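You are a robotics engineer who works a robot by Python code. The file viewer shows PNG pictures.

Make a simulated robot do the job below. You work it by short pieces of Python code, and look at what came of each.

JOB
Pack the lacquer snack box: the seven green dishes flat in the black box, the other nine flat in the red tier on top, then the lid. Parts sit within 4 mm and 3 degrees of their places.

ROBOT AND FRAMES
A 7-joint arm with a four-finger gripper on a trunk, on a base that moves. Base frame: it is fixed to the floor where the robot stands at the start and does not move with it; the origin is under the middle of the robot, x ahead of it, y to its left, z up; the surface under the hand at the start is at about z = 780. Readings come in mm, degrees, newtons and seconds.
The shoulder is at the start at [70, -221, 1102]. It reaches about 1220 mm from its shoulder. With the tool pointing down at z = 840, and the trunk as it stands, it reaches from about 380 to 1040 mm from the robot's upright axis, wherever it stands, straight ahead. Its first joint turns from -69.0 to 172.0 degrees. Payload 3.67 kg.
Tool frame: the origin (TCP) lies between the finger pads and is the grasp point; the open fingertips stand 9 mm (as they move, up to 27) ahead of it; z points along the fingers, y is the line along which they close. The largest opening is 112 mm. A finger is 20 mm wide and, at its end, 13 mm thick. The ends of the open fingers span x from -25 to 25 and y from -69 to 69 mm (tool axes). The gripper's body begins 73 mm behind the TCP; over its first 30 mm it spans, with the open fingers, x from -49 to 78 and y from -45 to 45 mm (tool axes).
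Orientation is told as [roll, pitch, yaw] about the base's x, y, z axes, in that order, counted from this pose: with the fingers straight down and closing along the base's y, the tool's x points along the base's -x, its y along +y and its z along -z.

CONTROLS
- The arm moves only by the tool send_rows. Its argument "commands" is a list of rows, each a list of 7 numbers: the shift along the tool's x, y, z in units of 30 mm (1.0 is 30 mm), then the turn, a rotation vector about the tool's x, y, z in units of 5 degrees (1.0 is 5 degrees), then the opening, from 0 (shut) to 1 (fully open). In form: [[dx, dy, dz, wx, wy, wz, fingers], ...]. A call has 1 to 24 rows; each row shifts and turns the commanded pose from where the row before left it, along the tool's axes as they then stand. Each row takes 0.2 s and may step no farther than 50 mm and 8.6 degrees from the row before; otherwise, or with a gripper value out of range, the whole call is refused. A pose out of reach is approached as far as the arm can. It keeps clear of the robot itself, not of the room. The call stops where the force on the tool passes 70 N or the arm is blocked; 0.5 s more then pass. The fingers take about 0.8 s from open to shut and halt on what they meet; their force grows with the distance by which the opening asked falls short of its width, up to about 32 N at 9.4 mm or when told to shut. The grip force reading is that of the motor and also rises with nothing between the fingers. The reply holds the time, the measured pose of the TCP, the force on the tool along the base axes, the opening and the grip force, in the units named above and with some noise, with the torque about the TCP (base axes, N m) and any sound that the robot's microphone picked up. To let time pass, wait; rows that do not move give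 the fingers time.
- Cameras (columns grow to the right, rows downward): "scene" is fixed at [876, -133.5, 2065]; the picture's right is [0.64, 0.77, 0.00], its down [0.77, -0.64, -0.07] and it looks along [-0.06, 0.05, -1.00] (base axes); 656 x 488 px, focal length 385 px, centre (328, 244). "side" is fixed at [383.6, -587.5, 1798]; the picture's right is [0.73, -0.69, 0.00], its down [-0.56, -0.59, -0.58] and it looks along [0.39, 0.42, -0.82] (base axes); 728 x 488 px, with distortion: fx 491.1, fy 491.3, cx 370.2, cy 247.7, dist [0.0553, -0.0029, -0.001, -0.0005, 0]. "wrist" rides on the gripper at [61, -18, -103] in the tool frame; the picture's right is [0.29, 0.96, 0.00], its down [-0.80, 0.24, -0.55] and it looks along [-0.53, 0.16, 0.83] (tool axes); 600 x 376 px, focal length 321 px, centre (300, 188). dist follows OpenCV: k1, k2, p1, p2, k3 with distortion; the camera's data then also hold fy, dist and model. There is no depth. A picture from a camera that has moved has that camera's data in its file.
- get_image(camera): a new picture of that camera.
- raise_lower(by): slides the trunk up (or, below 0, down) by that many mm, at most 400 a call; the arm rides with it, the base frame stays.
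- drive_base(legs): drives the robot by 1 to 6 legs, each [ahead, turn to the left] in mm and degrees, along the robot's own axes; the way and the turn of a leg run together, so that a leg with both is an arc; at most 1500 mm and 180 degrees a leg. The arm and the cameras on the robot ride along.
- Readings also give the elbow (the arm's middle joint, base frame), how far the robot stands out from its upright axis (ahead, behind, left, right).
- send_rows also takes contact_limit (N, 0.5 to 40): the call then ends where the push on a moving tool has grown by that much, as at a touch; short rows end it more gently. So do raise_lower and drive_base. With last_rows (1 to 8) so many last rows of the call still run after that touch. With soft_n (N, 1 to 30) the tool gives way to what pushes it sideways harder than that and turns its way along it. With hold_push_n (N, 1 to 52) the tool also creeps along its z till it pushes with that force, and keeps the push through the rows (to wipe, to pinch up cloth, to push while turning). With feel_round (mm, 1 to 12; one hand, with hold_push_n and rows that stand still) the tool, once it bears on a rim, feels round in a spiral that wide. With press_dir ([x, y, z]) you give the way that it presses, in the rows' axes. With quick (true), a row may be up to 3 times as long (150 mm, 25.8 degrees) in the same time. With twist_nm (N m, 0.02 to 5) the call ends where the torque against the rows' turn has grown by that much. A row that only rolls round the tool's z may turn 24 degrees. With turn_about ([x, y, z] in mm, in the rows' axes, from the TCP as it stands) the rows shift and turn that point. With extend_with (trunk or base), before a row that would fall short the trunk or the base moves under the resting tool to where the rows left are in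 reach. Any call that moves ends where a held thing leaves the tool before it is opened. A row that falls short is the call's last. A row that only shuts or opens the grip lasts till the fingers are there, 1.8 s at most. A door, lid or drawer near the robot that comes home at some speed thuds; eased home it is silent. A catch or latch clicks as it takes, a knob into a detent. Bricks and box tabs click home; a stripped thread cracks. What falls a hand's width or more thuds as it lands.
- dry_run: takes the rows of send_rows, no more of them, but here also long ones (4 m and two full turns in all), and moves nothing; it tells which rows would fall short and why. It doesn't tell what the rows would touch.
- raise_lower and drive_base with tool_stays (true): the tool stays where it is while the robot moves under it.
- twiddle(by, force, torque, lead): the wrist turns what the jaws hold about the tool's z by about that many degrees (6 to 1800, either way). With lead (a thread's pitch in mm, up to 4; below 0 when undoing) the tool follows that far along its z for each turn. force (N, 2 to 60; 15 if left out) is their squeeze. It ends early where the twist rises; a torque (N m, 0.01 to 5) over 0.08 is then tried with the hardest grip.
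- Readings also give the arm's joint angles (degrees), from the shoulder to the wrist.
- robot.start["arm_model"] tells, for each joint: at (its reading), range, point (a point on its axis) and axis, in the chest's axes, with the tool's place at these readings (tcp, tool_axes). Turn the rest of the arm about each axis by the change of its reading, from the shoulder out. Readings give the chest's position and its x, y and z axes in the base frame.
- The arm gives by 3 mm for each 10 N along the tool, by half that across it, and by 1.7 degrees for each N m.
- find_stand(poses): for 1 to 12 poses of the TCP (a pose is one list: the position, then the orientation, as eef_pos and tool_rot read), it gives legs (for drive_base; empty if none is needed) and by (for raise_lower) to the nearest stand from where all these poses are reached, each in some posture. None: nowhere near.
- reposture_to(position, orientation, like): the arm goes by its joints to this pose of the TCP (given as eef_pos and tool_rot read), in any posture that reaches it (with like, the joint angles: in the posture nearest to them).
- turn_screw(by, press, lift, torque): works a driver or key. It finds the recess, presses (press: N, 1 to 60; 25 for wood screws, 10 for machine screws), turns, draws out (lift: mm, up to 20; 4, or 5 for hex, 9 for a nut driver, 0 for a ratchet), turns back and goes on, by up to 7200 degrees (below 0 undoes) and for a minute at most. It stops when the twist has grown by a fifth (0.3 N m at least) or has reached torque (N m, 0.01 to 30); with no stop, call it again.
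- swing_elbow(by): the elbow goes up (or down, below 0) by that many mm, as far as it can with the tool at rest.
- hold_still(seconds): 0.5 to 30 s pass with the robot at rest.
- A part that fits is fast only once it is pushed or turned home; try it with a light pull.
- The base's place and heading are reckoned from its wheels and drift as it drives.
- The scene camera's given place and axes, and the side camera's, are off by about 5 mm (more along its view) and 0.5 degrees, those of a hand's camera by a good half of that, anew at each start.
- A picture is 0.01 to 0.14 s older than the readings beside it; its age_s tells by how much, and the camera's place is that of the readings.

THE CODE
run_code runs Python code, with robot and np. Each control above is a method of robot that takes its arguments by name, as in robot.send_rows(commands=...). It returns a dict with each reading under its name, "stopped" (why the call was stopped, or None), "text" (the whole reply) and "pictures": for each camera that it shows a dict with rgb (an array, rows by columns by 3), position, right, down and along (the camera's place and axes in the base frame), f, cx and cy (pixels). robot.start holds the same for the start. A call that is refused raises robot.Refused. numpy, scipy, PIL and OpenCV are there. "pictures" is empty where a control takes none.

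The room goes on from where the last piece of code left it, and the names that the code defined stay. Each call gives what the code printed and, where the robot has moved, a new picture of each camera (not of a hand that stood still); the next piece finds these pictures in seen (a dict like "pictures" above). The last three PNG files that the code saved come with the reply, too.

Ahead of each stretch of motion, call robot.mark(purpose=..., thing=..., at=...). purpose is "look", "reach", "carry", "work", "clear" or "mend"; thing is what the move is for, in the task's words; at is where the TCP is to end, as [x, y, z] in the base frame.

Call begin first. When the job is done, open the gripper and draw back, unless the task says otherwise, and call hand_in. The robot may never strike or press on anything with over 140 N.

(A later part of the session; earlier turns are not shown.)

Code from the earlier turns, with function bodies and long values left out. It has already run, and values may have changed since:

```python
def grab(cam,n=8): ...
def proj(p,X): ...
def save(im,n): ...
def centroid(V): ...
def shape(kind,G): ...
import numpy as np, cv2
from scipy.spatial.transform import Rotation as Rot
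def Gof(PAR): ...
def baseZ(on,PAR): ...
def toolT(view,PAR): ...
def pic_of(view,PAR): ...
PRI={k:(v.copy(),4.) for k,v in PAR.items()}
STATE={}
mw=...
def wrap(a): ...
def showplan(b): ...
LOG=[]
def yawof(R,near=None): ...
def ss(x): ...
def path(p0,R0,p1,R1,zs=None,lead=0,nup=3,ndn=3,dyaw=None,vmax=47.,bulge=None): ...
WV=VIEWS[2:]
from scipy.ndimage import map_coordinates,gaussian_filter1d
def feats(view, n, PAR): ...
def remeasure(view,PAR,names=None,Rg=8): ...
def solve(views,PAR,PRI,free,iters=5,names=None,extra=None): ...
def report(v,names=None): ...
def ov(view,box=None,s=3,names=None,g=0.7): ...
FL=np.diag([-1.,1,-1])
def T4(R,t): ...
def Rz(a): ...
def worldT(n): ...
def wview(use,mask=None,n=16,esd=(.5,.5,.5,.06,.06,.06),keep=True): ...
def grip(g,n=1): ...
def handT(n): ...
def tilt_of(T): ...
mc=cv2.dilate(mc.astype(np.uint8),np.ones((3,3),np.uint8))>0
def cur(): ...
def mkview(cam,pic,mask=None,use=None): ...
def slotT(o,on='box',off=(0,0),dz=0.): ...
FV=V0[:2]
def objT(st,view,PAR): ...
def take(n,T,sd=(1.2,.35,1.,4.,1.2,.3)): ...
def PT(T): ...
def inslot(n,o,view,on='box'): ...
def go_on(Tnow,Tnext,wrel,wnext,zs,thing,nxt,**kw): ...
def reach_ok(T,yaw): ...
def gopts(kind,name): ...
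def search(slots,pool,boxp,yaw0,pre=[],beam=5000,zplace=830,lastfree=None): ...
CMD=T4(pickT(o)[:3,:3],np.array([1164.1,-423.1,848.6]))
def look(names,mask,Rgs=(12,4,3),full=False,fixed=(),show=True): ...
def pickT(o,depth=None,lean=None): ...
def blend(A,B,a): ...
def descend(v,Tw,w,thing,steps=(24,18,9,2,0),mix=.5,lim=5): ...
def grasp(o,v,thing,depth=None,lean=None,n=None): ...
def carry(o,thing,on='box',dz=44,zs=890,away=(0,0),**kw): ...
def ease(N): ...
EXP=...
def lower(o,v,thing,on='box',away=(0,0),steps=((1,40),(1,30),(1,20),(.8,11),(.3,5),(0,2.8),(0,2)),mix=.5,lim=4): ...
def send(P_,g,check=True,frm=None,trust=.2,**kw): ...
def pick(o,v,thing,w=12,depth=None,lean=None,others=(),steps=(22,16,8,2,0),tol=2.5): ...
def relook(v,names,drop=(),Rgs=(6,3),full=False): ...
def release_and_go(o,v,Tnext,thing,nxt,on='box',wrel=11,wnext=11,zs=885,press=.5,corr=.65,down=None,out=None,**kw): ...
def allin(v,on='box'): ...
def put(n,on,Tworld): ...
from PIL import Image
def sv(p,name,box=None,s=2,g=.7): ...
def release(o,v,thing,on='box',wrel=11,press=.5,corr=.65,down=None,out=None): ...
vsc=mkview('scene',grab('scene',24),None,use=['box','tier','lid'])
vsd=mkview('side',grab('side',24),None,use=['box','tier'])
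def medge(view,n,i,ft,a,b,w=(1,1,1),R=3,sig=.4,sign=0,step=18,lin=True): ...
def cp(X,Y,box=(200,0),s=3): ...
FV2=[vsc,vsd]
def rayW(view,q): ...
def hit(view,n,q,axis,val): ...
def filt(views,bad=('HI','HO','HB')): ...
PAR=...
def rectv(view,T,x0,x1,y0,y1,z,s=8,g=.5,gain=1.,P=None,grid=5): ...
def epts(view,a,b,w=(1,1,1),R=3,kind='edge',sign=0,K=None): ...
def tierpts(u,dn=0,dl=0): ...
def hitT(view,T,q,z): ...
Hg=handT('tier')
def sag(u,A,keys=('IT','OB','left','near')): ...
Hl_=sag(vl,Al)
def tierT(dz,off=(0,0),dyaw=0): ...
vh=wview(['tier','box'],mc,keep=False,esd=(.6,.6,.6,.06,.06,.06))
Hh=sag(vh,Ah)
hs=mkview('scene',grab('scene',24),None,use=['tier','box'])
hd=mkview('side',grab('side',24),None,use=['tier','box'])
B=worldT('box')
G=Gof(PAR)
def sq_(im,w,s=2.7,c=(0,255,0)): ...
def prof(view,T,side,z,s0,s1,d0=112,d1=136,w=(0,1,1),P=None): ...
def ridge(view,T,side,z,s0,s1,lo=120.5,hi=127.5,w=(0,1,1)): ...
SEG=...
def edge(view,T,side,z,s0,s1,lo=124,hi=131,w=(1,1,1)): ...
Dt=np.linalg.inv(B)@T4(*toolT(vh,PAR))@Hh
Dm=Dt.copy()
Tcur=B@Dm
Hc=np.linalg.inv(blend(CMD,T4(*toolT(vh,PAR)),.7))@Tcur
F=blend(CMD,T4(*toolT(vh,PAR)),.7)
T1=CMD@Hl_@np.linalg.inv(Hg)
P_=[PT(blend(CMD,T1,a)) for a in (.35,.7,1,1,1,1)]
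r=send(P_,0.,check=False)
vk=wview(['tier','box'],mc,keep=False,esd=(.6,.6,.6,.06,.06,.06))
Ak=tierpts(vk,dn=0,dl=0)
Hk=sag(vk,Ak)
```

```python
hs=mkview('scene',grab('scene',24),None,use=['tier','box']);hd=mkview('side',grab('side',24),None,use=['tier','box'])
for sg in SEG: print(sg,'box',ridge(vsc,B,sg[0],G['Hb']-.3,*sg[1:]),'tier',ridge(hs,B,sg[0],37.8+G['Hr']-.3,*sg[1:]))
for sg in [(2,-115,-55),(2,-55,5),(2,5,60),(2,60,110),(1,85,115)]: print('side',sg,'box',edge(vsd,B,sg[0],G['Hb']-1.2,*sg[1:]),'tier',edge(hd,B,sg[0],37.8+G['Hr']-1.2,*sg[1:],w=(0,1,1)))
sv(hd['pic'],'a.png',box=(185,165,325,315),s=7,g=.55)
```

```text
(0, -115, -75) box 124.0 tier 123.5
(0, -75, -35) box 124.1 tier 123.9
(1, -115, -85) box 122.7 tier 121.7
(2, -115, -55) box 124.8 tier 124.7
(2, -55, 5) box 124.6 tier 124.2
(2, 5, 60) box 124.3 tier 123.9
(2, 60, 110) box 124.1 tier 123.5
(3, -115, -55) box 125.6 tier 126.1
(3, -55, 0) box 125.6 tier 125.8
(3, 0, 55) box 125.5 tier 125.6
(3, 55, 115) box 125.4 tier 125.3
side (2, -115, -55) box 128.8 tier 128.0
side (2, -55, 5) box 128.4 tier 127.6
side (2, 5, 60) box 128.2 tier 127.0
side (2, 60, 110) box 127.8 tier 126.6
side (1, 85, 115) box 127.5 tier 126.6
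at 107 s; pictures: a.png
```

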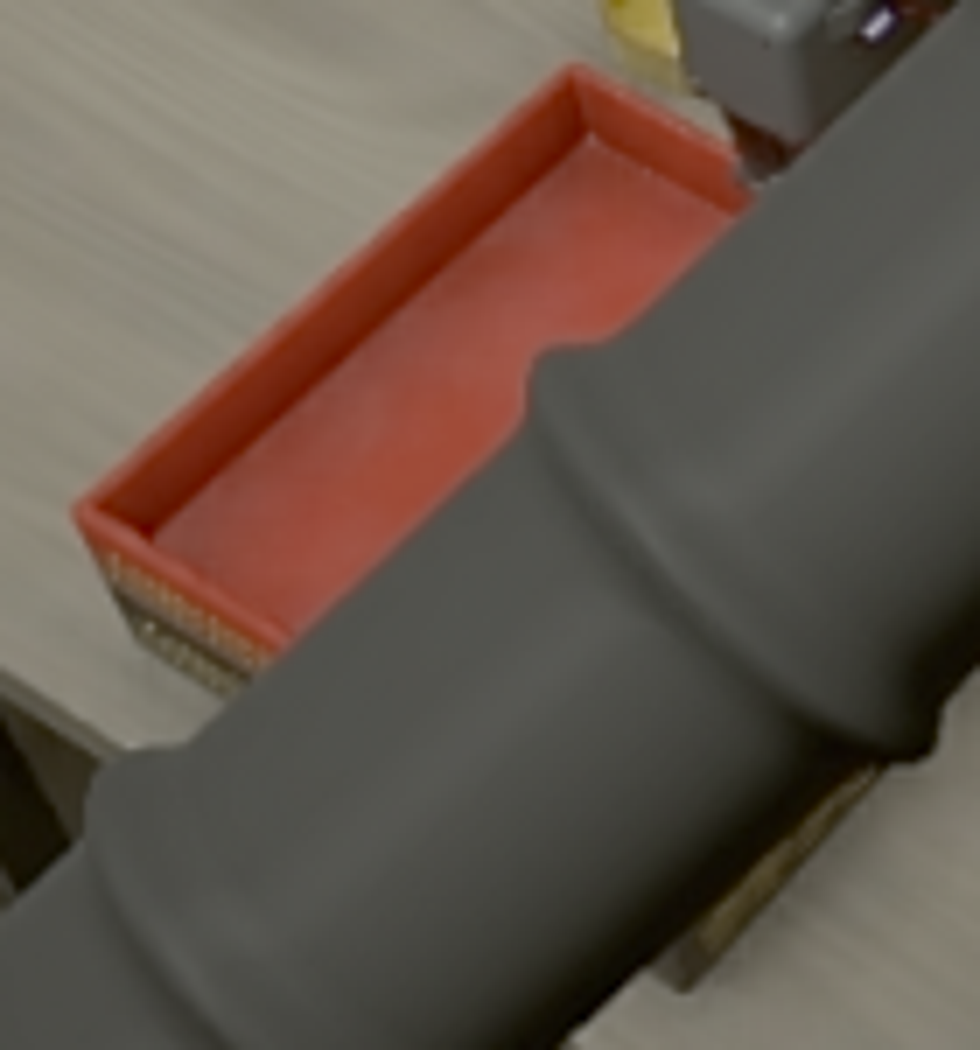

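```python
for k_,x,s_ in [('g_L2',242.45,1.),('g_c2',1.08,.4),('g_Ro',46.2,1.),('g_foot',3.4,1.)]: PAR[k_][:]=x;PRI[k_]=(np.array([float(x)]),s_)
hand_state=STATE['tier']
put('tier','onbox',B@T4(Rz(-.12),[-.5,0,37.8]));PRI[STATE['tier'][0]]=(PAR[STATE['tier'][0]].copy(),np.array([.6,.6,.25]))
print(worldT('tier').round(2),baseZ('tier',PAR),baseZ('ontier',PAR))
def ring(G=None):
    G=G or Gof(PAR);a=G['L2']/2;R=G['Ro'];q=np.sqrt(.5);out={}
    for nm,kind,V in [('A','qA',[(R,0),(a,0),(a,a),(R*q,R*q)]),('B','qB',[(R*q,-R*q),(a,-a),(a,0),(R,0)])]:
        c=centroid(np.array(V,float))
        for k in range(4): out[nm+str(k)]=(kind,[np.array([*(Rz(90*k)[:2,:2]@c),wrap(90.*k)])])
    return out
RING=ring();print(RING)
POOL=['w1','w2','w3','w4','b1','b2','b3','b4']
st_oct=STATE['oct']
import time;t0=time.time()
best={}
for y0 in (35,80,125):
    best[y0]=search(RING,POOL,PAR[STATE['tier'][0]],y0,zplace=871,beam=3000);print(y0,time.time()-t0)
    if best[y0]: showplan(best[y0])
```

```text
[[  0.98  -0.22   0.   704.99]
 [  0.22   0.98   0.    95.39]
 [  0.     0.     1.   820.06]
 [  0.     0.     0.     1.  ]] 830.5581224673498 862.1764860375266
{'A0': ('qA', [array([87.05777744, 43.78702471,  0.        ])]), 'A1': ('qA', [array([-43.78702471,  87.05777744,  90.        ])]), 'A2': ('qA', [array([ -87.05777744,  -43.78702471, -180.        ])]), 'A3': ('qA', [array([ 43.78702471, -87.05777744, -90.        ])]), 'B0': ('qB', [array([ 87.05777744, -43.78702471,   0.        ])]), 'B1': ('qB', [array([43.78702471, 87.05777744, 90.        ])]), 'B2': ('qB', [array([ -87.05777744,   43.78702471, -180.        ])]), 'B3': ('qB', [array([-43.78702471, -87.05777744, -90.        ])])}
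35 55.351110219955444
cost 795
   b3 -> B2 side 0 s -10 flip 1 [1033. -474.  -30.] [621. 146. -33.] j7 16 83 wall 66
   w1 -> A2 side 2 s 10 flip 0 [1173. -289.  -38.] [650.  14.  57.] j7 39 -23 wall 53
   w4 -> A1 side 0 s -1 flip 0 [ 841. -386.  114.] [684. 175. 102.] j7 -126 -54 wall 165
   b4 -> B3 side 2 s 1 flip 0 [ 832. -532.  112.] [720.  14. 102.] j7 -137 -72 wall 25
   w3 -> A3 side 2 s 10 flip 1 [ 916. -496.   52.] [786.  40. -33.] j7 -71 63 wall 46
   b2 -> B1 side 0 s -10 flip 0 [1015. -233.  -36.] [755. 179.  57.] j7 40 -13 wall 194
   w2 -> A0 side 0 s -1 flip 0 [1057. -346.  100.] [785. 116.  12.] j7 -105 25 wall 163
   b1 -> B0 side 0 s -10 flip 1 [1153. -175.   60.] [789.  45. 147.] j7 -53 -117 wall 47
80 93.60049557685852
cost 840
   b3 -> B2 side 0 s -10 flip 1 [1033. -474.  -30.] [621. 146. -33.] j7 16 83 wall 66
   w1 -> A2 side 2 s 10 flip 0 [1173. -289.  -38.] [650.  14.  57.] j7 39 -23 wall 53
   w4 -> A1 side 0 s -1 flip 0 [ 841. -386.  114.] [684. 175. 102.] j7 -126 -54 wall 165
   b4 -> B3 side 2 s 1 flip 0 [ 832. -532.  112.] [720.  14. 102.] j7 -137 -72 wall 25
   w3 -> A3 side 2 s 10 flip 1 [ 916. -496.   52.] [786.  40. -33.] j7 -71 63 wall 46
   b2 -> B1 side 0 s -10 flip 0 [1015. -233.  -36.] [755. 179.  57.] j7 40 -13 wall 194
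   w2 -> A0 side 0 s -1 flip 0 [1057. -346.  100.] [785. 116.  12.] j7 -105 25 wall 163
   b1 -> B0 side 0 s -10 flip 1 [1153. -175.   60.] [789.  45. 147.] j7 -53 -117 wall 47
125 129.99773359298706
cost 991
   b3 -> B2 side 0 s -10 flip 1 [1033. -474.  -30.] [621. 146. -33.] j7 16 83 wall 66
   w1 -> A2 side 2 s 10 flip 0 [1173. -289.  -38.] [650.  14.  57.] j7 39 -23 wall 53
   w4 -> A1 side 0 s -1 flip 0 [ 841. -386.  114.] [684. 175. 102.] j7 -126 -54 wall 165
   b4 -> B3 side 2 s 1 flip 0 [ 832. -532.  112.] [720.  14. 102.] j7 -137 -72 wall 25
   w3 -> A3 side 2 s 10 flip 1 [ 916. -496.   52.] [786.  40. -33.] j7 -71 63 wall 46
   b2 -> B1 side 0 s -10 flip 0 [1015. -233.  -36.] [755. 179.  57.] j7 40 -13 wall 194
   w2 -> A0 side 0 s -1 flip 0 [1057. -346.  100.] [785. 116.  12.] j7 -105 25 wall 163
   b1 -> B0 side 0 s -10 flip 1 [1153. -175.   60.] [789.  45. 147.] j7 -53 -117 wall 47
at 107 s; pictures: scene, wrist, side
```

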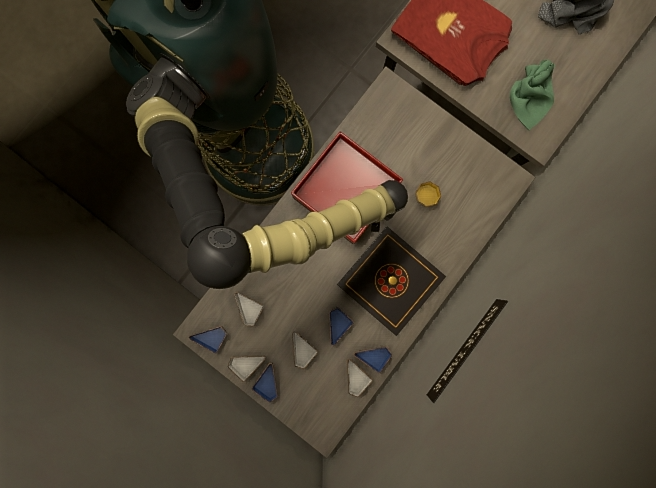

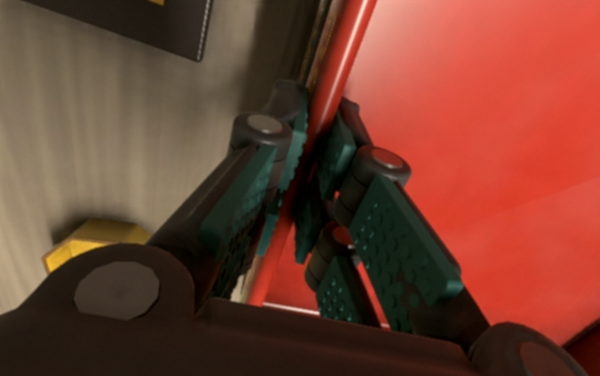

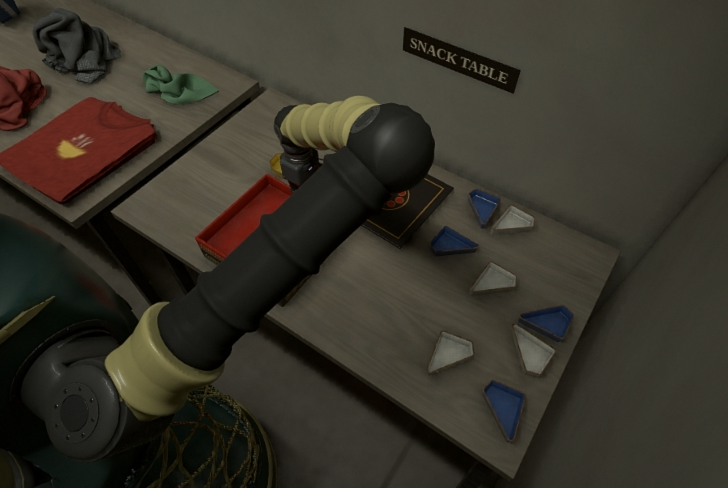

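```python
PLAN2=[dict(slot='O',dish='oct',sp=np.array([0.,0.,0.]))]+best[35][1]
def octT(k,depth=16,tip=18.):
    G=Gof(PAR);return T4(Rz(22.5+45*k)@FL,[0,0,G['H']-depth+tip])
Tw=worldT('oct')@octT(1);print(Tw.round(2),yawof(Tw[:3,:3]))
p,R=cur();CMD=blend(CMD,T4(R,p),.5);p,R=PT(CMD)
P_=[(p,R),(p,R),(p-R[:,2]*16,R),(p-R[:,2]*38,R)]
robot.mark(purpose='clear',thing='red tier',at=P_[-1][0].round(1).tolist())
r=send(P_,[17/112]*4,check=False,trust=.1)
Q=path(*PT(CMD),Tw[:3,3]+[0,0,46],Tw[:3,:3],zs=912,lead=0,nup=2,ndn=3,vmax=40.);print([q[0].round().tolist() for q in Q])
gq=[(17+(98-17)*ss((i+1)/max(len(Q)*.8,1)))/112 for i in range(len(Q))]
robot.mark(purpose='reach',thing='yellow octagon dish',at=Tw[:3,3].round(1).tolist())
r=send(Q,gq,trust=.1)
v=wview(['oct'],mw,esd=(.6,.6,.6,.06,.06,.06))
save(ov(v,s=2,names=['oct','tier','box']),'a.png')
print([(l.get('eef_pos'),l.get('elbow')) for l in LOG if l.get('eef_pos') and l['eef_pos'][1]<-300][:3] if isinstance(LOG[0],dict) else LOG[0])
```

```text
[[ -0.44  -0.9    0.   888.25]
 [ -0.9    0.44   0.   296.45]
 [  0.     0.    -1.   809.02]
 [  0.     0.     0.     1.  ]] 63.740490521519476
t 109.1 stop None eef [826.6, 120.3, 898.9] [0.0, -0.3, 102.3] | via cam [826.1 119.6 899.1] [  0.02  -0.33 102.3 ] | F [0.0, -1.0, -0.3] T [0.02, 0.05, 0.02] w 16.6 g 0.0 J [126.3, 24.1, 46.4, 110.7, -63.5, -56.6, -23.8]
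   err [-1.2 -1.7  0.2] [ 0.35 -0.41  0.04] elbow uv [ 635. -422.] 1370.2
[[830.0, 129.0, 905.0], [837.0, 150.0, 912.0], [850.0, 186.0, 912.0], [862.0, 222.0, 912.0], [875.0, 258.0, 912.0], [883.0, 282.0, 897.0], [887.0, 294.0, 870.0], [888.0, 296.0, 855.0]]
t 111.3 stop None eef [889.0, 296.5, 857.9] [-0.6, -0.2, 63.6] | via cam [887.5 296.8 856.1] [-0.48 -0.29 63.63] | F [-0.8, 0.3, -0.2] T [0.02, 0.0, 0.0] w 98.1 g 0.0 J [118.6, 3.6, 46.0, 86.8, -52.8, -55.8, 9.1]
   err [-0.   0.2  2. ] [ 0.05 -0.56 -0.11] elbow uv [ 697. -241.] 1327.5
[([1160.9, -421.2, 848.9], [711.2, -423.1, 1251.1]), ([1168.0, -430.9, 818.9], [725.2, -417.5, 1232.1]), ([1167.7, -430.8, 819.0], [725.2, -417.5, 1232.1])]
at 111 s; pictures: scene, wrist, side, a.png
```

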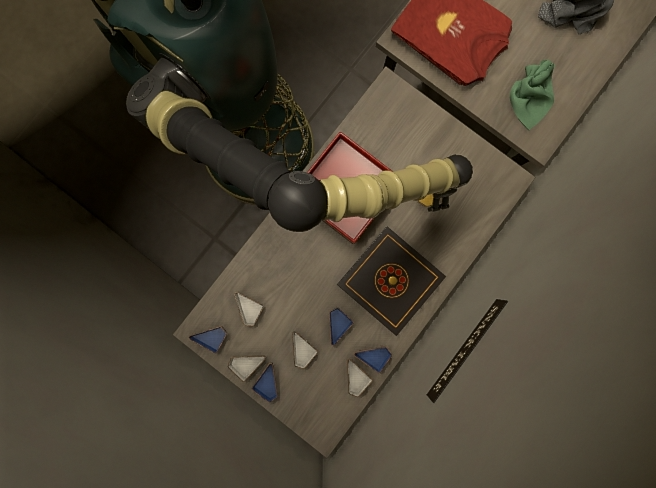

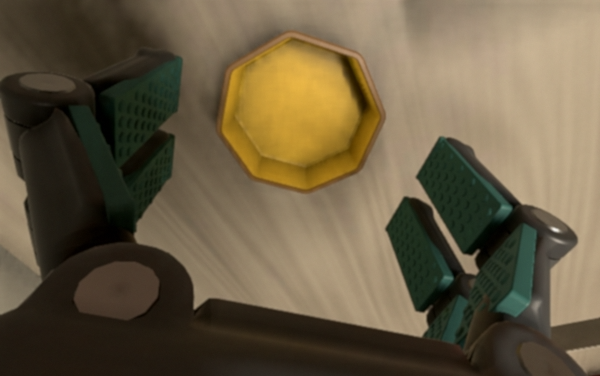

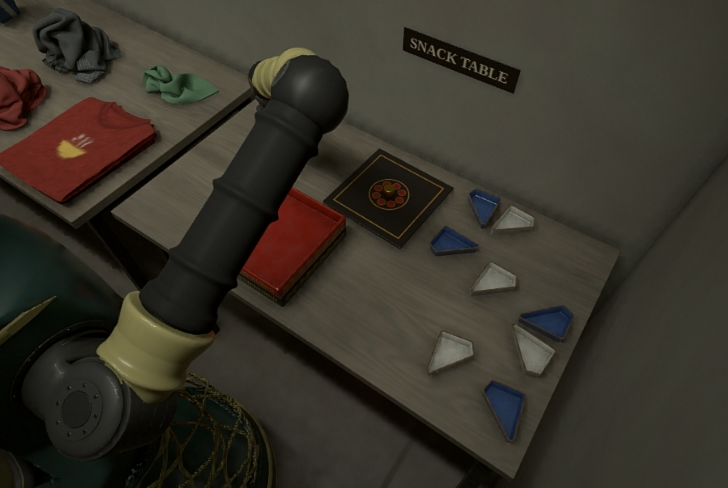

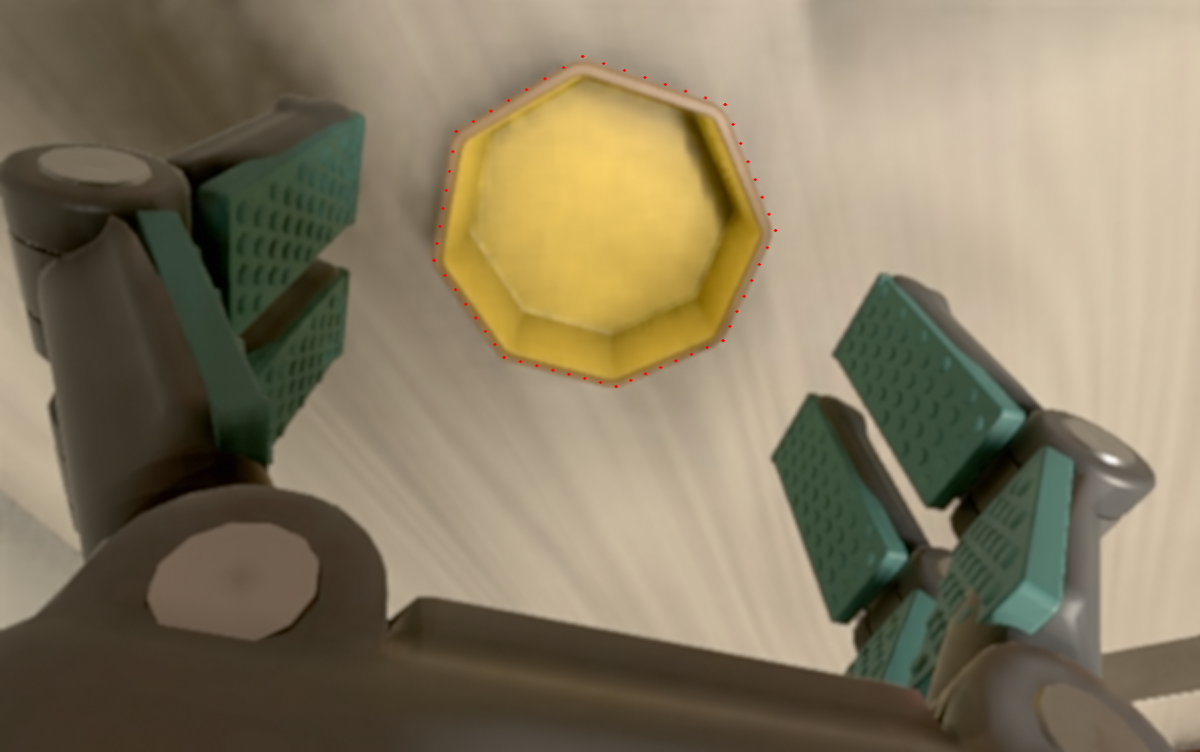

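```python
Tt=T4(*toolT(v,PAR))
def hitTool(view,q,y):
    o_,d=rayW(view,q);Ti=np.linalg.inv(T4(*toolT(view,PAR)));o2=Ti[:3,:3]@o_+Ti[:3,3];d2=Ti[:3,:3]@d;return o2+d2*(y-o2[1])/d2[1]
for q in [(880,275),(835,355),(810,397),(773,458)]: print(hitTool(v,np.array(q)/2,49).round(1))
for q in [(364,115),(357,220),(348,270),(343,348)]: print(hitTool(v,np.array(q)/2,-49).round(1))
remeasure(v,PAR,Rg=5);report(v)
sd=solve(FV+WV,PAR,PRI,[v['ekey'],'oct_0','g_Ro'],iters=5,names=['oct']);remeasure(v,PAR,Rg=3)
sd=solve(FV+WV,PAR,PRI,[v['ekey'],'oct_0','g_Ro'],iters=5,names=['oct'])
print(PAR['oct_0'],sd['oct_0'],PAR['g_Ro'],sd['g_Ro'],PAR[v['ekey']].round(2))
for u in WV:
    if any(m['n']=='oct' for m in u['M']): report(u,names=['oct'])
save(ov(v,box=(200,15,400,210),s=5,names=['oct']),'a.png')
```

```text
[25.3 49.  13.2]
[ 6.9 49.  12.4]
[-4.2 49.  12.4]
[-22.5  49.   12.6]
[ 26.1 -49.   11.8]
[  6.4 -49.   13.9]
[ -2.9 -49.   11.2]
[-22. -49.  13.]
wrist oct.0(-4.0,-3.8) oct.1(-3.3,-3.3) oct.2(-2.5,-2.6) oct.3(-1.9,-2.6) oct.4(2.8,3.4) oct.5(4.4,3.7) oct.6(2.3,2.1) oct.7(-0.8,-1.4)
[888.25414224 296.45479213  -3.93854094] [0.08387948 0.07499521 0.2690939 ] [46.31344334] [0.06424715] [-1.   -1.2  -1.2  -0.02  0.01  0.  ]
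wrist oct.0(-0.2) oct.1(-0.0) oct.2(0.2) oct.3(-0.8) oct.3OB(1.1) oct.4(0.8) oct.4OB(1.0) oct.5(-0.9) oct.5OB(1.1) oct.6(0.2) oct.7(-0.1)
wrist oct.0(-0.5,-0.4) oct.1(-0.2) oct.2(-0.1) oct.3(-0.5) oct.3OB(1.4) oct.4(0.3,-0.2) oct.4OB(1.3) oct.5(0.4) oct.6(-0.2) oct.7(-0.5)
wrist oct.5(0.0,-0.1) oct.6(0.1)
wrist oct.0(0.0,0.3) oct.0OB(-1.8,-2.0) oct.1(0.3,-0.3) oct.1OB(0.2,0.5) oct.2(0.5,0.5) oct.3(-0.2,-0.2) oct.7(0.5,0.9) oct.7OB(-0.6,-0.7)
wrist oct.0(-0.0,0.1) oct.0OB(-1.7,-2.5) oct.1(0.1,-0.0) oct.1OB(0.1,0.5) oct.2(-0.1,0.0) oct.7OB(-0.2,-0.6)
wrist oct.0(-0.5,-0.4) oct.1(0.3,0.3) oct.2(0.0,-0.0) oct.3(-1.8,-2.2) oct.4(0.2,0.7) oct.5(0.4,-0.3) oct.6(0.0,0.1) oct.7(0.5,-0.0)
at 111 s; pictures: a.png
```

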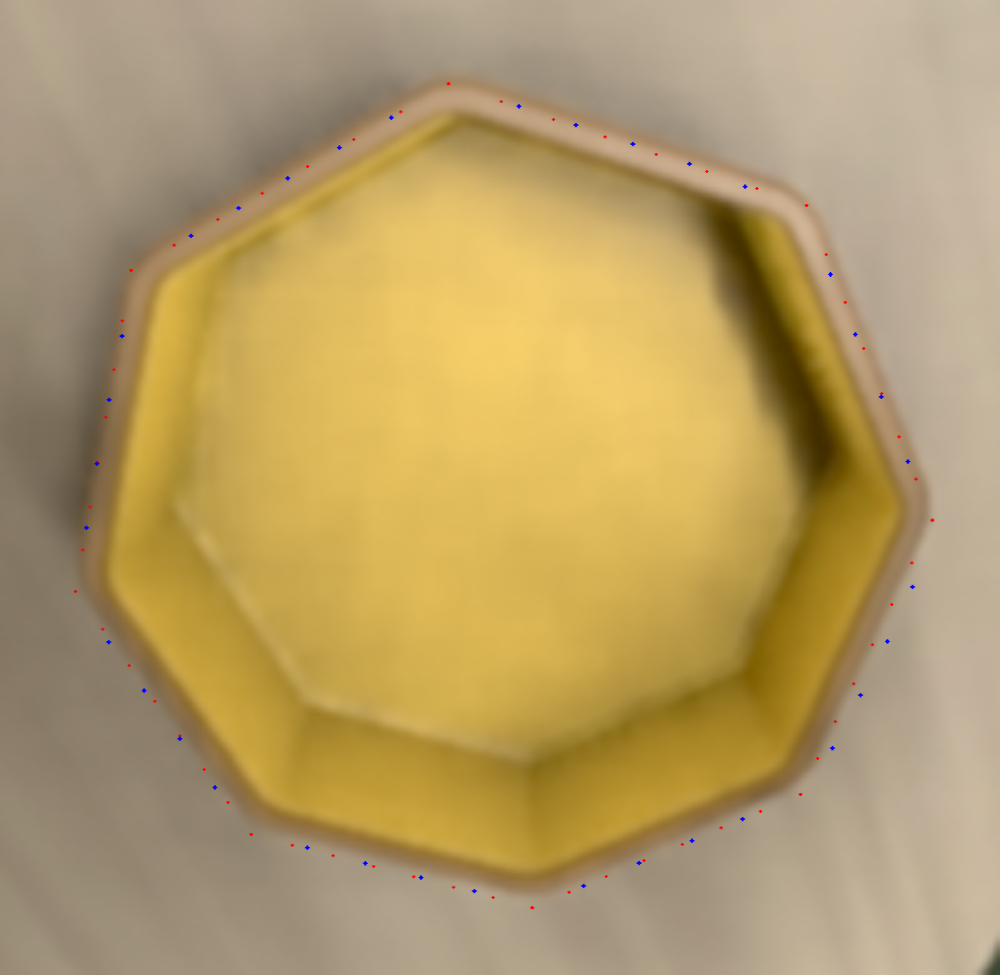

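```python
def sideprof(view,T,V,i,z,d=np.arange(-7,4,.05),trim=5):
    a,b=V[i],V[(i+1)%len(V)];L=np.linalg.norm(b-a);e=(b-a)/L;n=np.array([e[1],-e[0]]);s=np.arange(trim,L-trim,.5)
    Pq=a+s[:,None,None]*e+d[None,:,None]*n;q=proj(pic_of(view,PAR),np.c_[Pq.reshape(-1,2),np.full(Pq.size//2,z)]@T[:3,:3].T+T[:3,3])
    return d,np.stack([map_coordinates(view['pic']['rgb'][...,c],[q[:,1]-.5,q[:,0]-.5],order=3).reshape(Pq.shape[:2]).mean(0) for c in range(3)],-1)
import matplotlib
matplotlib.use('Agg')
```

```text
Traceback (most recent call last):
  File "code90", line 6, in <module>
    import matplotlib
ModuleNotFoundError: No module named 'matplotlib'
at 111 s; pictures: none, as the robot has not moved
```

```python
G=Gof(PAR);V=shape('oct',G);To=worldT('oct');print(np.linalg.norm(V[0])*np.cos(np.pi/8),G['t'],G['H'])
res_=[]
for i in range(8):
    d,p=sideprof(v,To,V,i,G['H']-1.7)
    yl=(p[:,1]-p[:,2])/p.sum(1);rg=(p[:,0]-p[:,1])/p.sum(1)
    gi=np.gradient(gaussian_filter1d(p[:,1]-p[:,2],4));din=d[np.argmin(np.where((d>-6.5)&(d<-1.5),gi,9))]
    go=np.gradient(gaussian_filter1d(p[:,0]-p[:,1],4));dout=d[np.argmin(np.where((d>-2.5)&(d<3),go,9))]
    gl=np.abs(np.gradient(gaussian_filter1d(p.sum(1),4)));dl=d[np.argmax(np.where((d>-2.5)&(d<3),gl,-9))]
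    print(i,'in',round(din,2),'out',round(dout,2),'lum',round(dl,2),'rg peak',round(d[np.argmax(rg)],2));res_.append((din,dout))
Image.fromarray(rectv(v,To,-50,50,-50,50,G['H']-1.7,s=9,g=.9)).save('a.png')
```

```text
41.70804238369125 3.4 24.758018343947118
0 in -5.15 out -2.45 lum -2.15 rg peak -4.6
1 in -5.7 out -2.45 lum -2.45 rg peak -5.1
2 in -5.45 out -2.45 lum -2.45 rg peak -5.0
3 in -4.65 out -2.0 lum -1.8 rg peak -4.5
4 in -3.85 out -0.95 lum -0.9 rg peak -7.0
5 in -3.35 out -0.45 lum -1.45 rg peak -3.85
6 in -3.4 out -0.65 lum -1.5 rg peak -3.35
7 in -4.15 out -1.5 lum -1.9 rg peak -3.8
at 111 s; pictures: a.png
```

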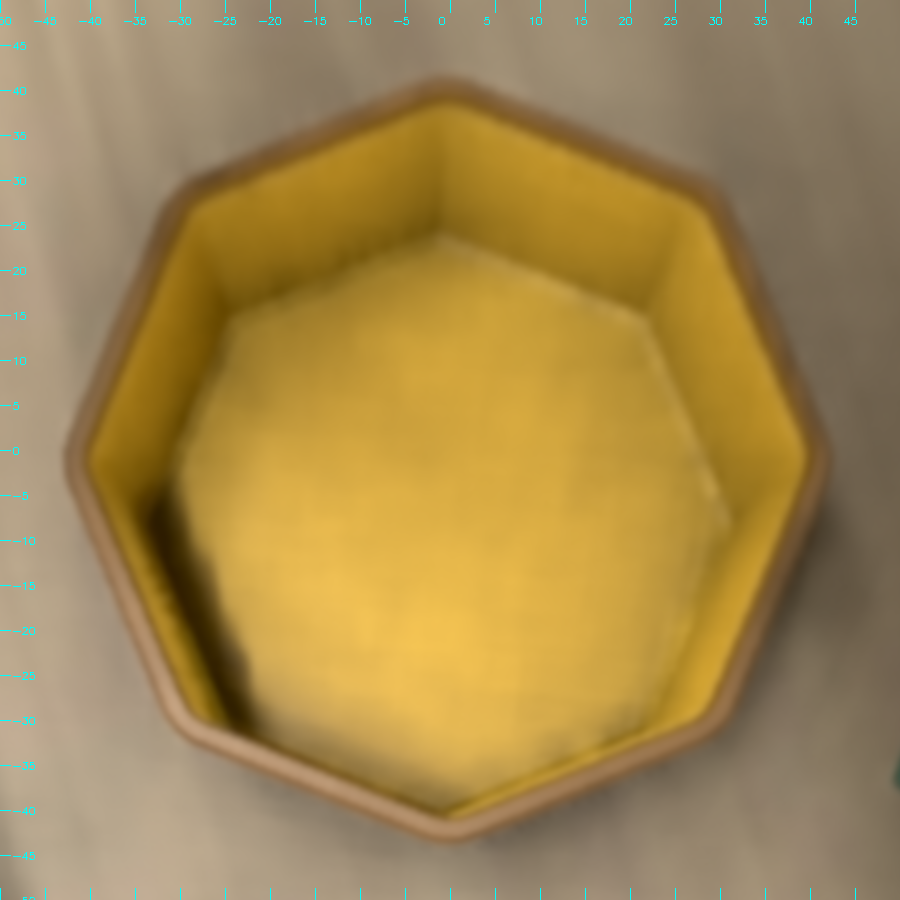

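```python
print({m['ft'] for u in WV for m in u['M'] if m['n'] in('oct','par')},[ (k_,np.round(x[0][0],1),x[1]) for k_,x in feats(v,'oct',PAR).items()])
RIM=[m['ft'] for m in v['M']][0];print(RIM)
for u in FV+FV2+WV: u['M']=[m for m in u.get('M',[]) if m['n']!='oct']
def octrim(view,sides=range(8),sig=.35,win=2.2):
    G=Gof(PAR);V=shape('oct',G);To=T4(*objT(view['state']['oct'],view,PAR));z=G['H']-1.7;p_=pic_of(view,PAR)
    view['M']=[m for m in view.get('M',[]) if m['n']!='oct']
    for i in sides:
        a,b=V[i],V[(i+1)%8];L=np.linalg.norm(b-a);e=(b-a)/L;n=np.array([e[1],-e[0]]);pts=[]
        for s0,s1 in((4,L/2),(L/2,L-4)):
            d,p=sideprof(view,To,np.array([a+e*s0,a+e*s1]),0,z,d=np.arange(-8,4,.05),trim=0)
            gi=np.gradient(gaussian_filter1d(p[:,1]-p[:,2],4));din=d[np.argmin(np.where(np.abs(d+3.1)<win,gi,9))]
            pts.append(np.r_[a+e*(s0+s1)/2+n*(din+1.4),z])
        view['M'].append(dict(n='oct',i=i,ft=RIM,q=proj(p_,np.array(pts)@To[:3,:3].T+To[:3,3]),off=0,sig=sig*1.3,man=True))
PAR[v['ekey']][:]=0;PAR['g_Ro'][:]=44.8;PRI['g_Ro']=(np.array([45.]),1.);PRI['oct_0']=(PAR['oct_0'].copy(),np.array([1.,1.,2.]))
for it in range(2):
    octrim(v);sd=solve([v],PAR,PRI,[v['ekey'],'oct_0','g_Ro'],iters=5,names=['oct'])
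print(PAR['oct_0'],sd['oct_0'],PAR['g_Ro'],sd['g_Ro'],PAR[v['ekey']].round(2));report(v)
save(ov(v,box=(200,15,400,210),s=5,names=['oct']),'a.png')
```

```text
{'rim', 'OB'} [('rim', array([931.5, 293.5, 805.3]), 0.0), ('OB', array([929.9, 293.6, 782.3]), 0.0)]
rim
[888.86865293 296.82429022  -3.86342171] [0.52112799 0.54712347 0.50144925] [45.12871266] [0.17239981] [-0.22 -0.13 -0.08  0.   -0.   -0.  ]
wrist oct.0(-0.0,0.1) oct.1(0.2,0.1) oct.2(-0.0,-0.1) oct.3(-0.1,-0.2) oct.4(-0.0,0.1) oct.5(0.2,0.2) oct.6(-0.1,-0.2) oct.7(-0.1,-0.1)
at 111 s; pictures: a.png
```

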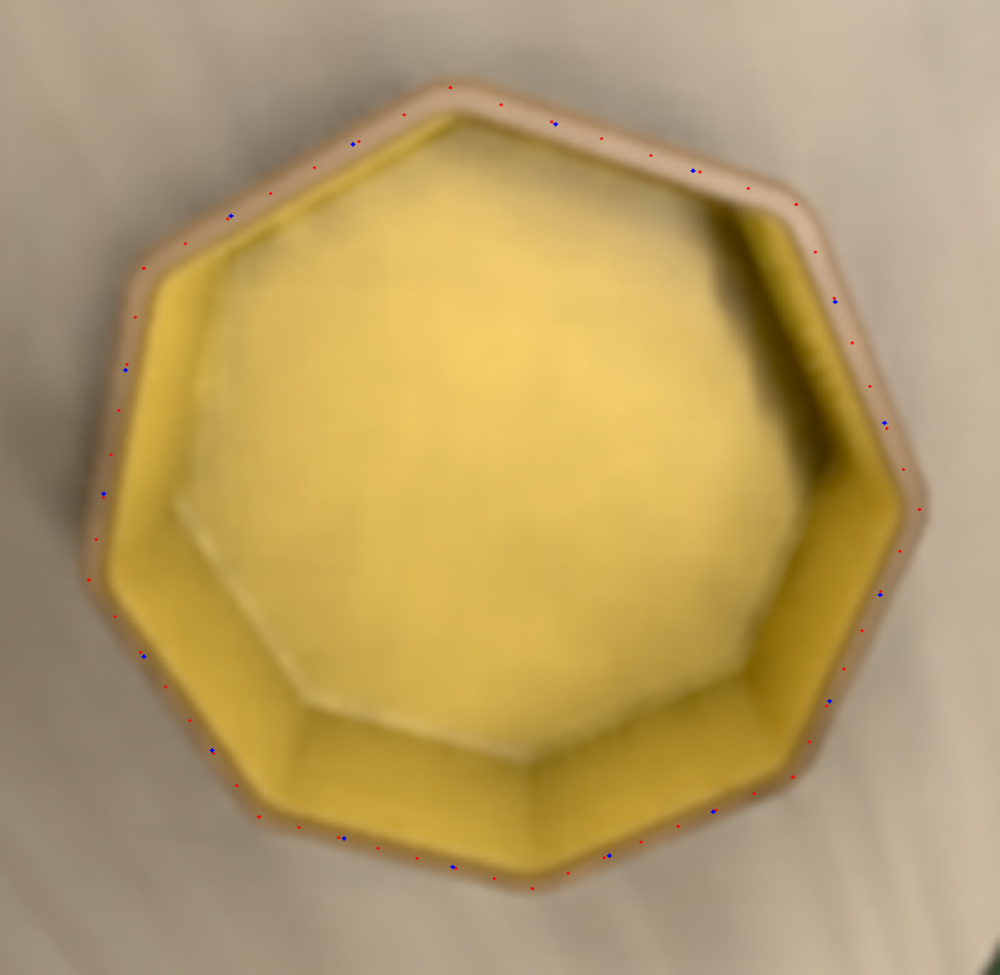

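```python
Tw=worldT('oct')@octT(1)
r=descend(v,Tw,98,'yellow octagon dish',steps=(38,27,16,7,2,0))
v2=wview(['oct'],mw,esd=(.6,.6,.6,.06,.06,.06));octrim(v2,sides=(0,1,2,4,5,6,7));sd=solve([v,v2],PAR,PRI,[v['ekey'],v2['ekey'],'oct_0','g_Ro'],iters=5,names=['oct']);report(v2)
D=np.linalg.inv(T4(*toolT(v2,PAR)))@worldT('oct')@octT(1);print('left over',D[:3,3].round(2),np.degrees(Rot.from_matrix(D[:3,:3]).as_rotvec()).round(2),PAR['g_Ro'])
if np.abs(D[:3,3]).max()<2.5:
    r=grip(.6)
    k=take('oct',T4(np.eye(3),[D[0,3],0,D[2,3]])@np.linalg.inv(octT(1)),sd=(.6,.4,.6,.6,.6,.3))
    vg=wview(['oct'],mw,esd=(.6,.6,.6,.06,.06,.06));vg['M']=[]
    save(ov(vg,s=2,names=['oct']),'a.png')
```

```text
t 113.6 stop None eef [888.5, 298.1, 809.2] [0.0, -0.4, 63.6] | via cam [886.7 297.  809. ] [-0.   -0.41 63.62] | F [0.5, 0.0, 0.5] T [-0.01, 0.02, 0.02] w 98.1 g 0.0 J [115.7, 2.4, 44.0, 86.1, -53.5, -52.4, 9.2]
   err [-1.2  0.8  1. ] [ 0.39 -0.44 -0.07] elbow uv [ 710. -233.] 1305.8
wrist oct.0(0.0,0.1) oct.1(0.0,0.2) oct.2(-0.0,-0.1) oct.4(0.1,0.2) oct.5(-0.4,-0.3) oct.6(0.6,0.4) oct.7(-0.1,-0.5)
left over [-0.22 -0.79  0.33] [ 0.    0.41 -0.02] [45.06996829]
t 114.4 stop None eef [888.7, 298.1, 809.1] [0.0, -0.4, 63.6] | via cam [887.  297.1 808.9] [-0.03 -0.4  63.62] | F [0.5, -0.1, 0.7] T [0.01, -0.04, 0.0] w 80.0 g 31.6 J [115.7, 2.4, 43.9, 86.0, -53.5, -52.4, 9.2]
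   > mean force: [0.1, 0.28, 0.29]
at 114 s; pictures: scene, wrist, side, a.png
```

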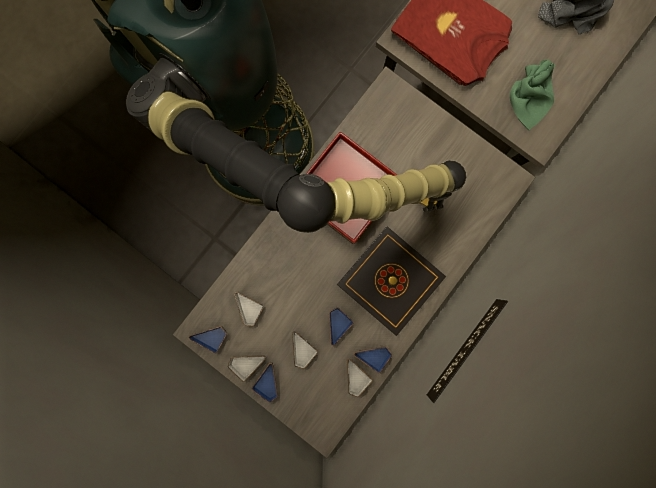

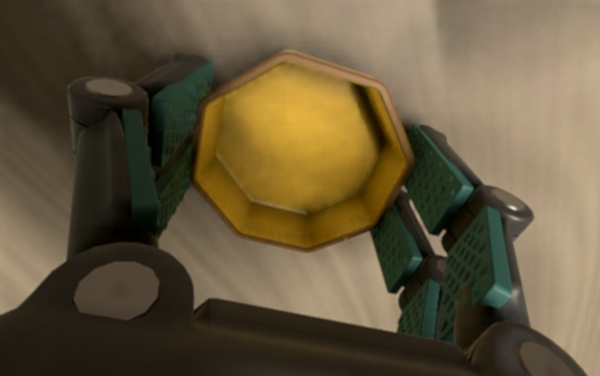

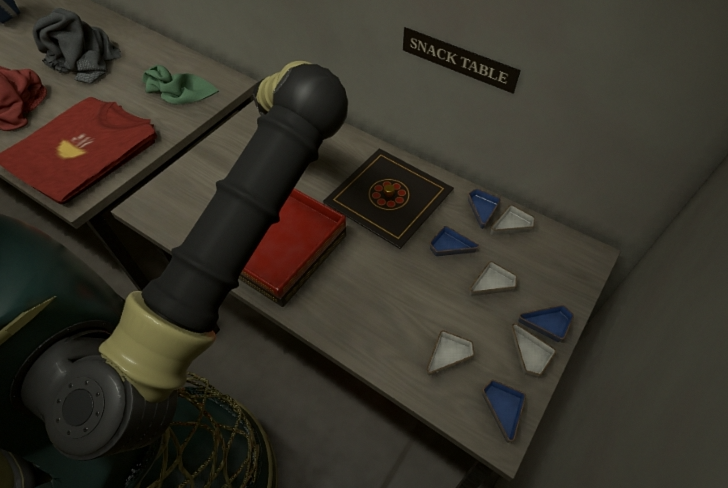

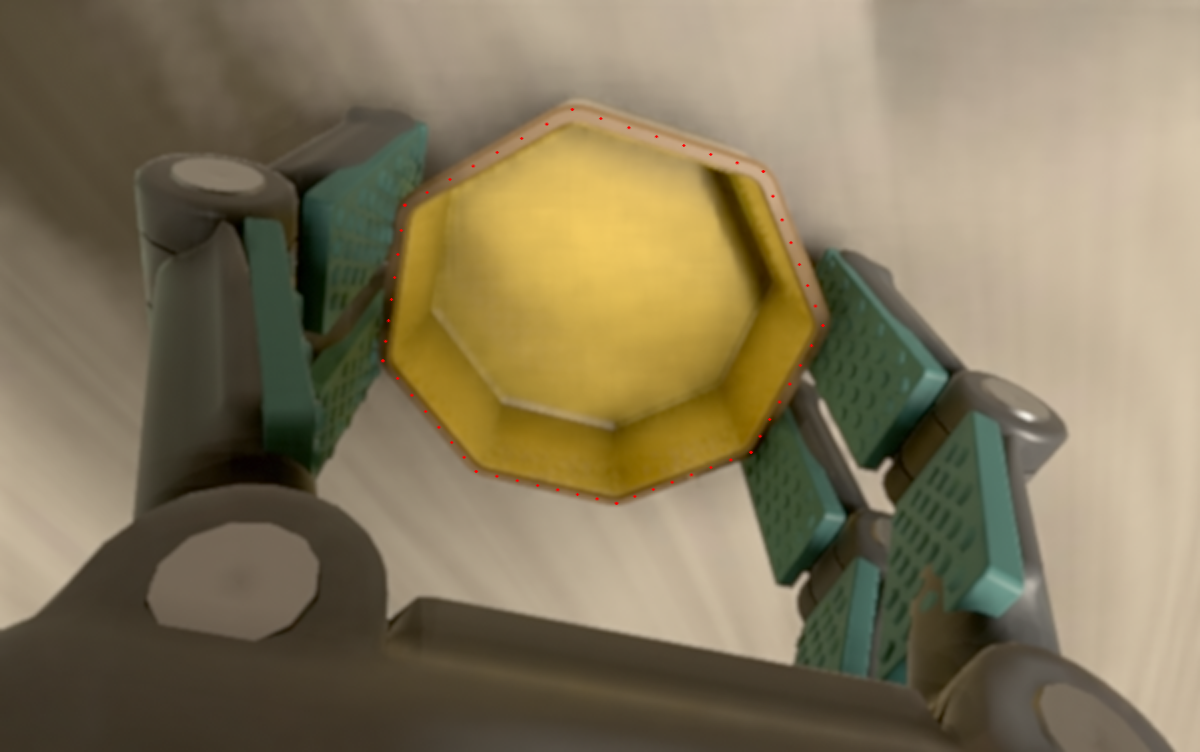

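```python
octrim(vg);sd=solve([vg],PAR,PRI,[STATE['oct'][0]],iters=5,names=['oct']);report(vg);print(PAR[STATE['oct'][0]].round(2))
o=PLAN2[0];o['sp']=np.array([0.,0.,-45.])
for oo in PLAN2: EXP[oo['slot']]=np.zeros(2)
Tq=slotT(o,'tier',dz=36)@np.linalg.inv(handT('oct'));print(Tq.round(2),yawof(Tq[:3,:3]))
P_=path(*PT(CMD),*PT(Tq),zs=912,lead=3,nup=4);print([q[0].round().tolist() for q in P_])
robot.mark(purpose='carry',thing='yellow octagon dish',at=(Tq[:3,3]-[0,0,36]).round(1).tolist())
r=send(P_,.6)
v=wview(['oct','tier'],mw,esd=(.6,.6,.6,.06,.06,.06));v['M']=[]
save(ov(v,s=2,names=['oct','tier']),'a.png')
```

```text
wrist oct.0(-0.1,0.1) oct.1(0.1,0.3) oct.2(0.1,-0.1) oct.3(-0.5,-0.1) oct.4(0.1,0.3) oct.5(-0.3,-0.2) oct.6(0.5,0.3) oct.7(-0.3,-1.6)
[ 0.28 -0.09 -0.19  0.01  0.38 -0.05]
[[ -0.82  -0.57   0.01 704.87]
 [ -0.57   0.82   0.    95.42]
 [ -0.01   0.    -1.   893.46]
 [  0.     0.     0.     1.  ]] 34.90914348669544
[[889.0, 297.0, 825.0], [889.0, 297.0, 860.0], [889.0, 297.0, 896.0], [882.0, 290.0, 912.0], [863.0, 269.0, 912.0], [832.0, 235.0, 912.0], [801.0, 201.0, 912.0], [769.0, 166.0, 912.0], [738.0, 132.0, 912.0], [718.0, 110.0, 907.0], [707.0, 98.0, 898.0], [705.0, 95.0, 893.0]]
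t 117.2 stop None eef [703.9, 94.5, 892.7] [0.0, -1.0, 35.0] | via cam [704.6  94.6 893.4] [ 0.12 -1.04 34.97] | F [0.8, 0.6, -0.9] T [0.0, 0.0, 0.0] w 80.0 g 32.2 J [141.9, 13.0, 32.8, 127.6, -55.3, -35.9, 47.4]
   err [-0.6 -0.9 -0.4] [ 0.47 -0.48  0.06] elbow uv [ 567. -335.] 1485.6
at 117 s; pictures: scene, wrist, side, a.png
```

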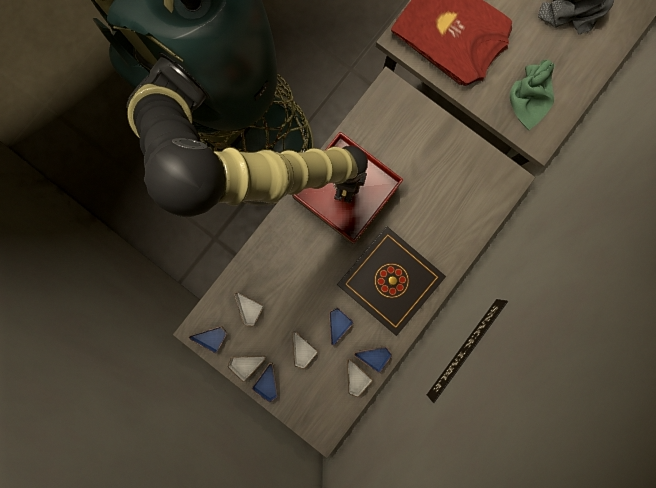

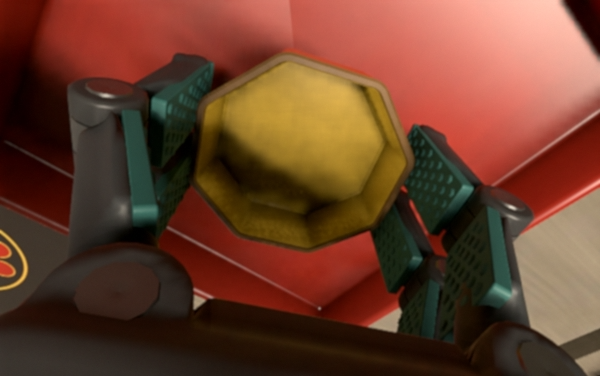

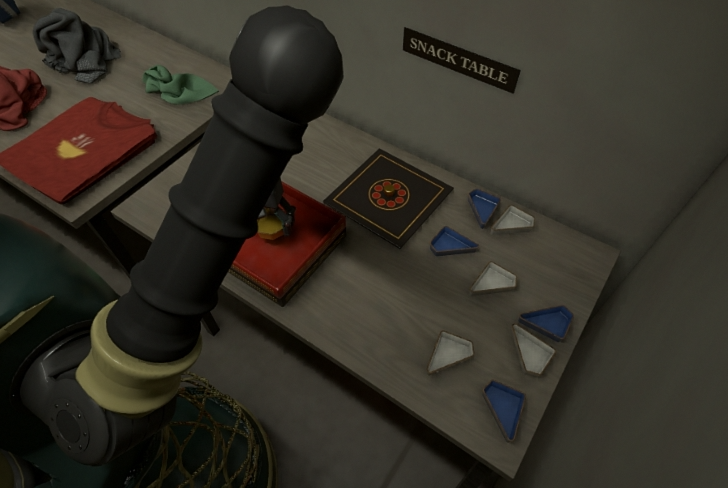

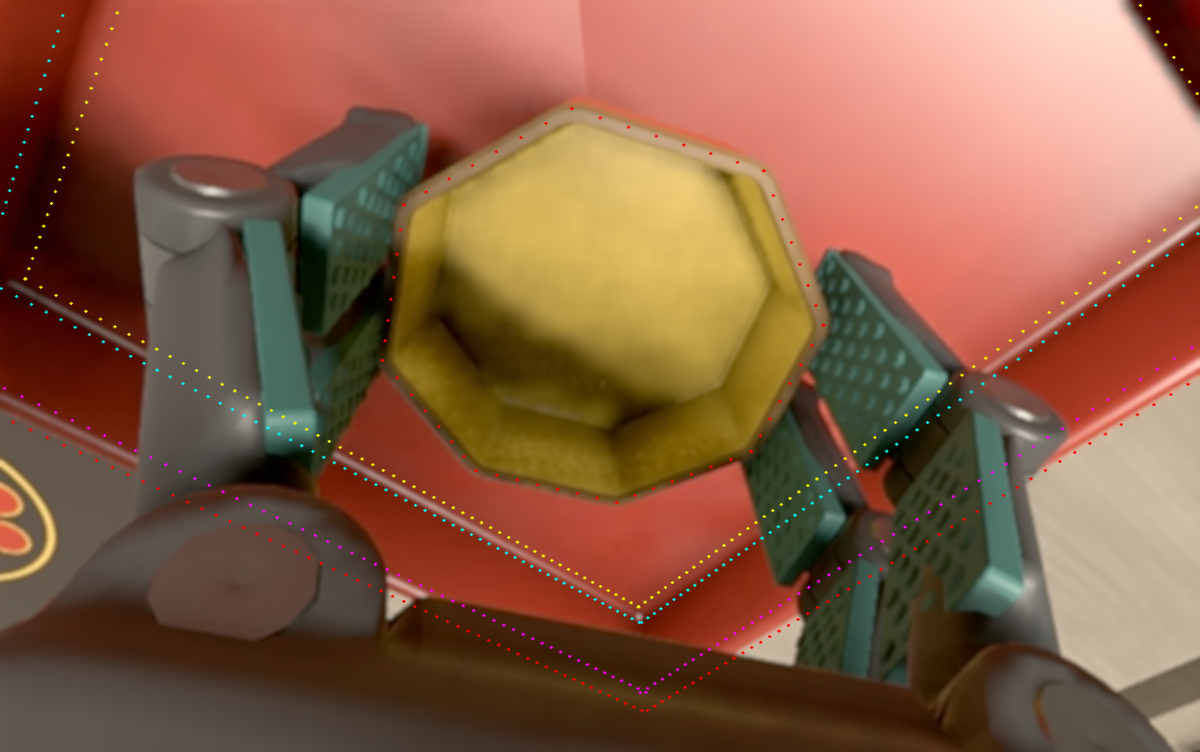

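```python
octrim(v)
medge(v,'tier',1,'OT',(2,205),(65,236),w=(1,-1,0),R=3)
medge(v,'tier',2,'OT',(528,237),(598,192),w=(0,1,1),R=3,sign=0)
print(v['M'][-1]['q'].round(1))
kt=STATE['tier'][0]
sd=solve([v],PAR,PRI,[v['ekey'],STATE['oct'][0],kt],iters=5,names=['oct','tier']);report(v);print(PAR[kt].round(2),sd[kt].round(2),PAR[v['ekey']].round(2),PAR[STATE['oct'][0]].round(2))
Tt=worldT('tier');print('cam',(np.linalg.inv(Tt)@np.r_[pic_of(v,PAR)['position'],1]).round(1))
Image.fromarray(rectv(v,Tt,-135,135,-135,135,10.5,s=4,g=.6,grid=10)).save('a.png')
def seam(view,T,side,s0,s1,z=10.5,kind='ridge',w=(0,1,1),lo=111,hi=122):
    d,p=prof(view,T,side,z,s0,s1,d0=105,d1=128,w=w);p=gaussian_filter1d(p,4,mode='nearest')
    c=-np.gradient(np.gradient(p)) if kind=='ridge' else -np.gradient(p);c[(d<lo)|(d>hi)]=-9;return round(d[np.argmax(c)],1)
for sg in [(1,-110,-80),(1,10,50),(1,60,110),(2,-100,-70),(2,-70,-45),(2,70,110)]: print(sg,seam(v,Tt,*sg))
D=inslot('oct',o,v,'tier')
```

```text
[[535.7 228.6]
 [553.3 217.3]
 [570.6 206.2]
 [587.4 195.4]]
wrist oct.0(-0.2,0.2) oct.1(0.2,0.2) oct.2(0.1,-0.2) oct.3(-0.1,-0.1) oct.4(0.1,0.2) oct.5(-0.4,-0.1) oct.6(0.3,0.3) oct.7(-0.2,-0.6) tier.1OT(0.2,0.1) tier.2OT(-1.1,0.7)
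[704.4   95.48  12.34] [0.51 0.53 0.23] [ 0.58 -0.1   0.46 -0.01 -0.02  0.01] [ 0.2  -0.11 -0.11  0.06  0.41 -0.04]
cam [-49.4 -40.8 173.5   1. ]
(1, -110, -80) 119.9
(1, 10, 50) 119.8
(1, 60, 110) 119.8
(2, -100, -70) 118.4
(2, -70, -45) 118.3
(2, 70, 110) 118.2
oct off [ 0.64 -1.  ] yaw 0.19 z 46.47 tilt [ 0.27 -0.57] want [0. 0.]
at 117 s; pictures: a.png
```

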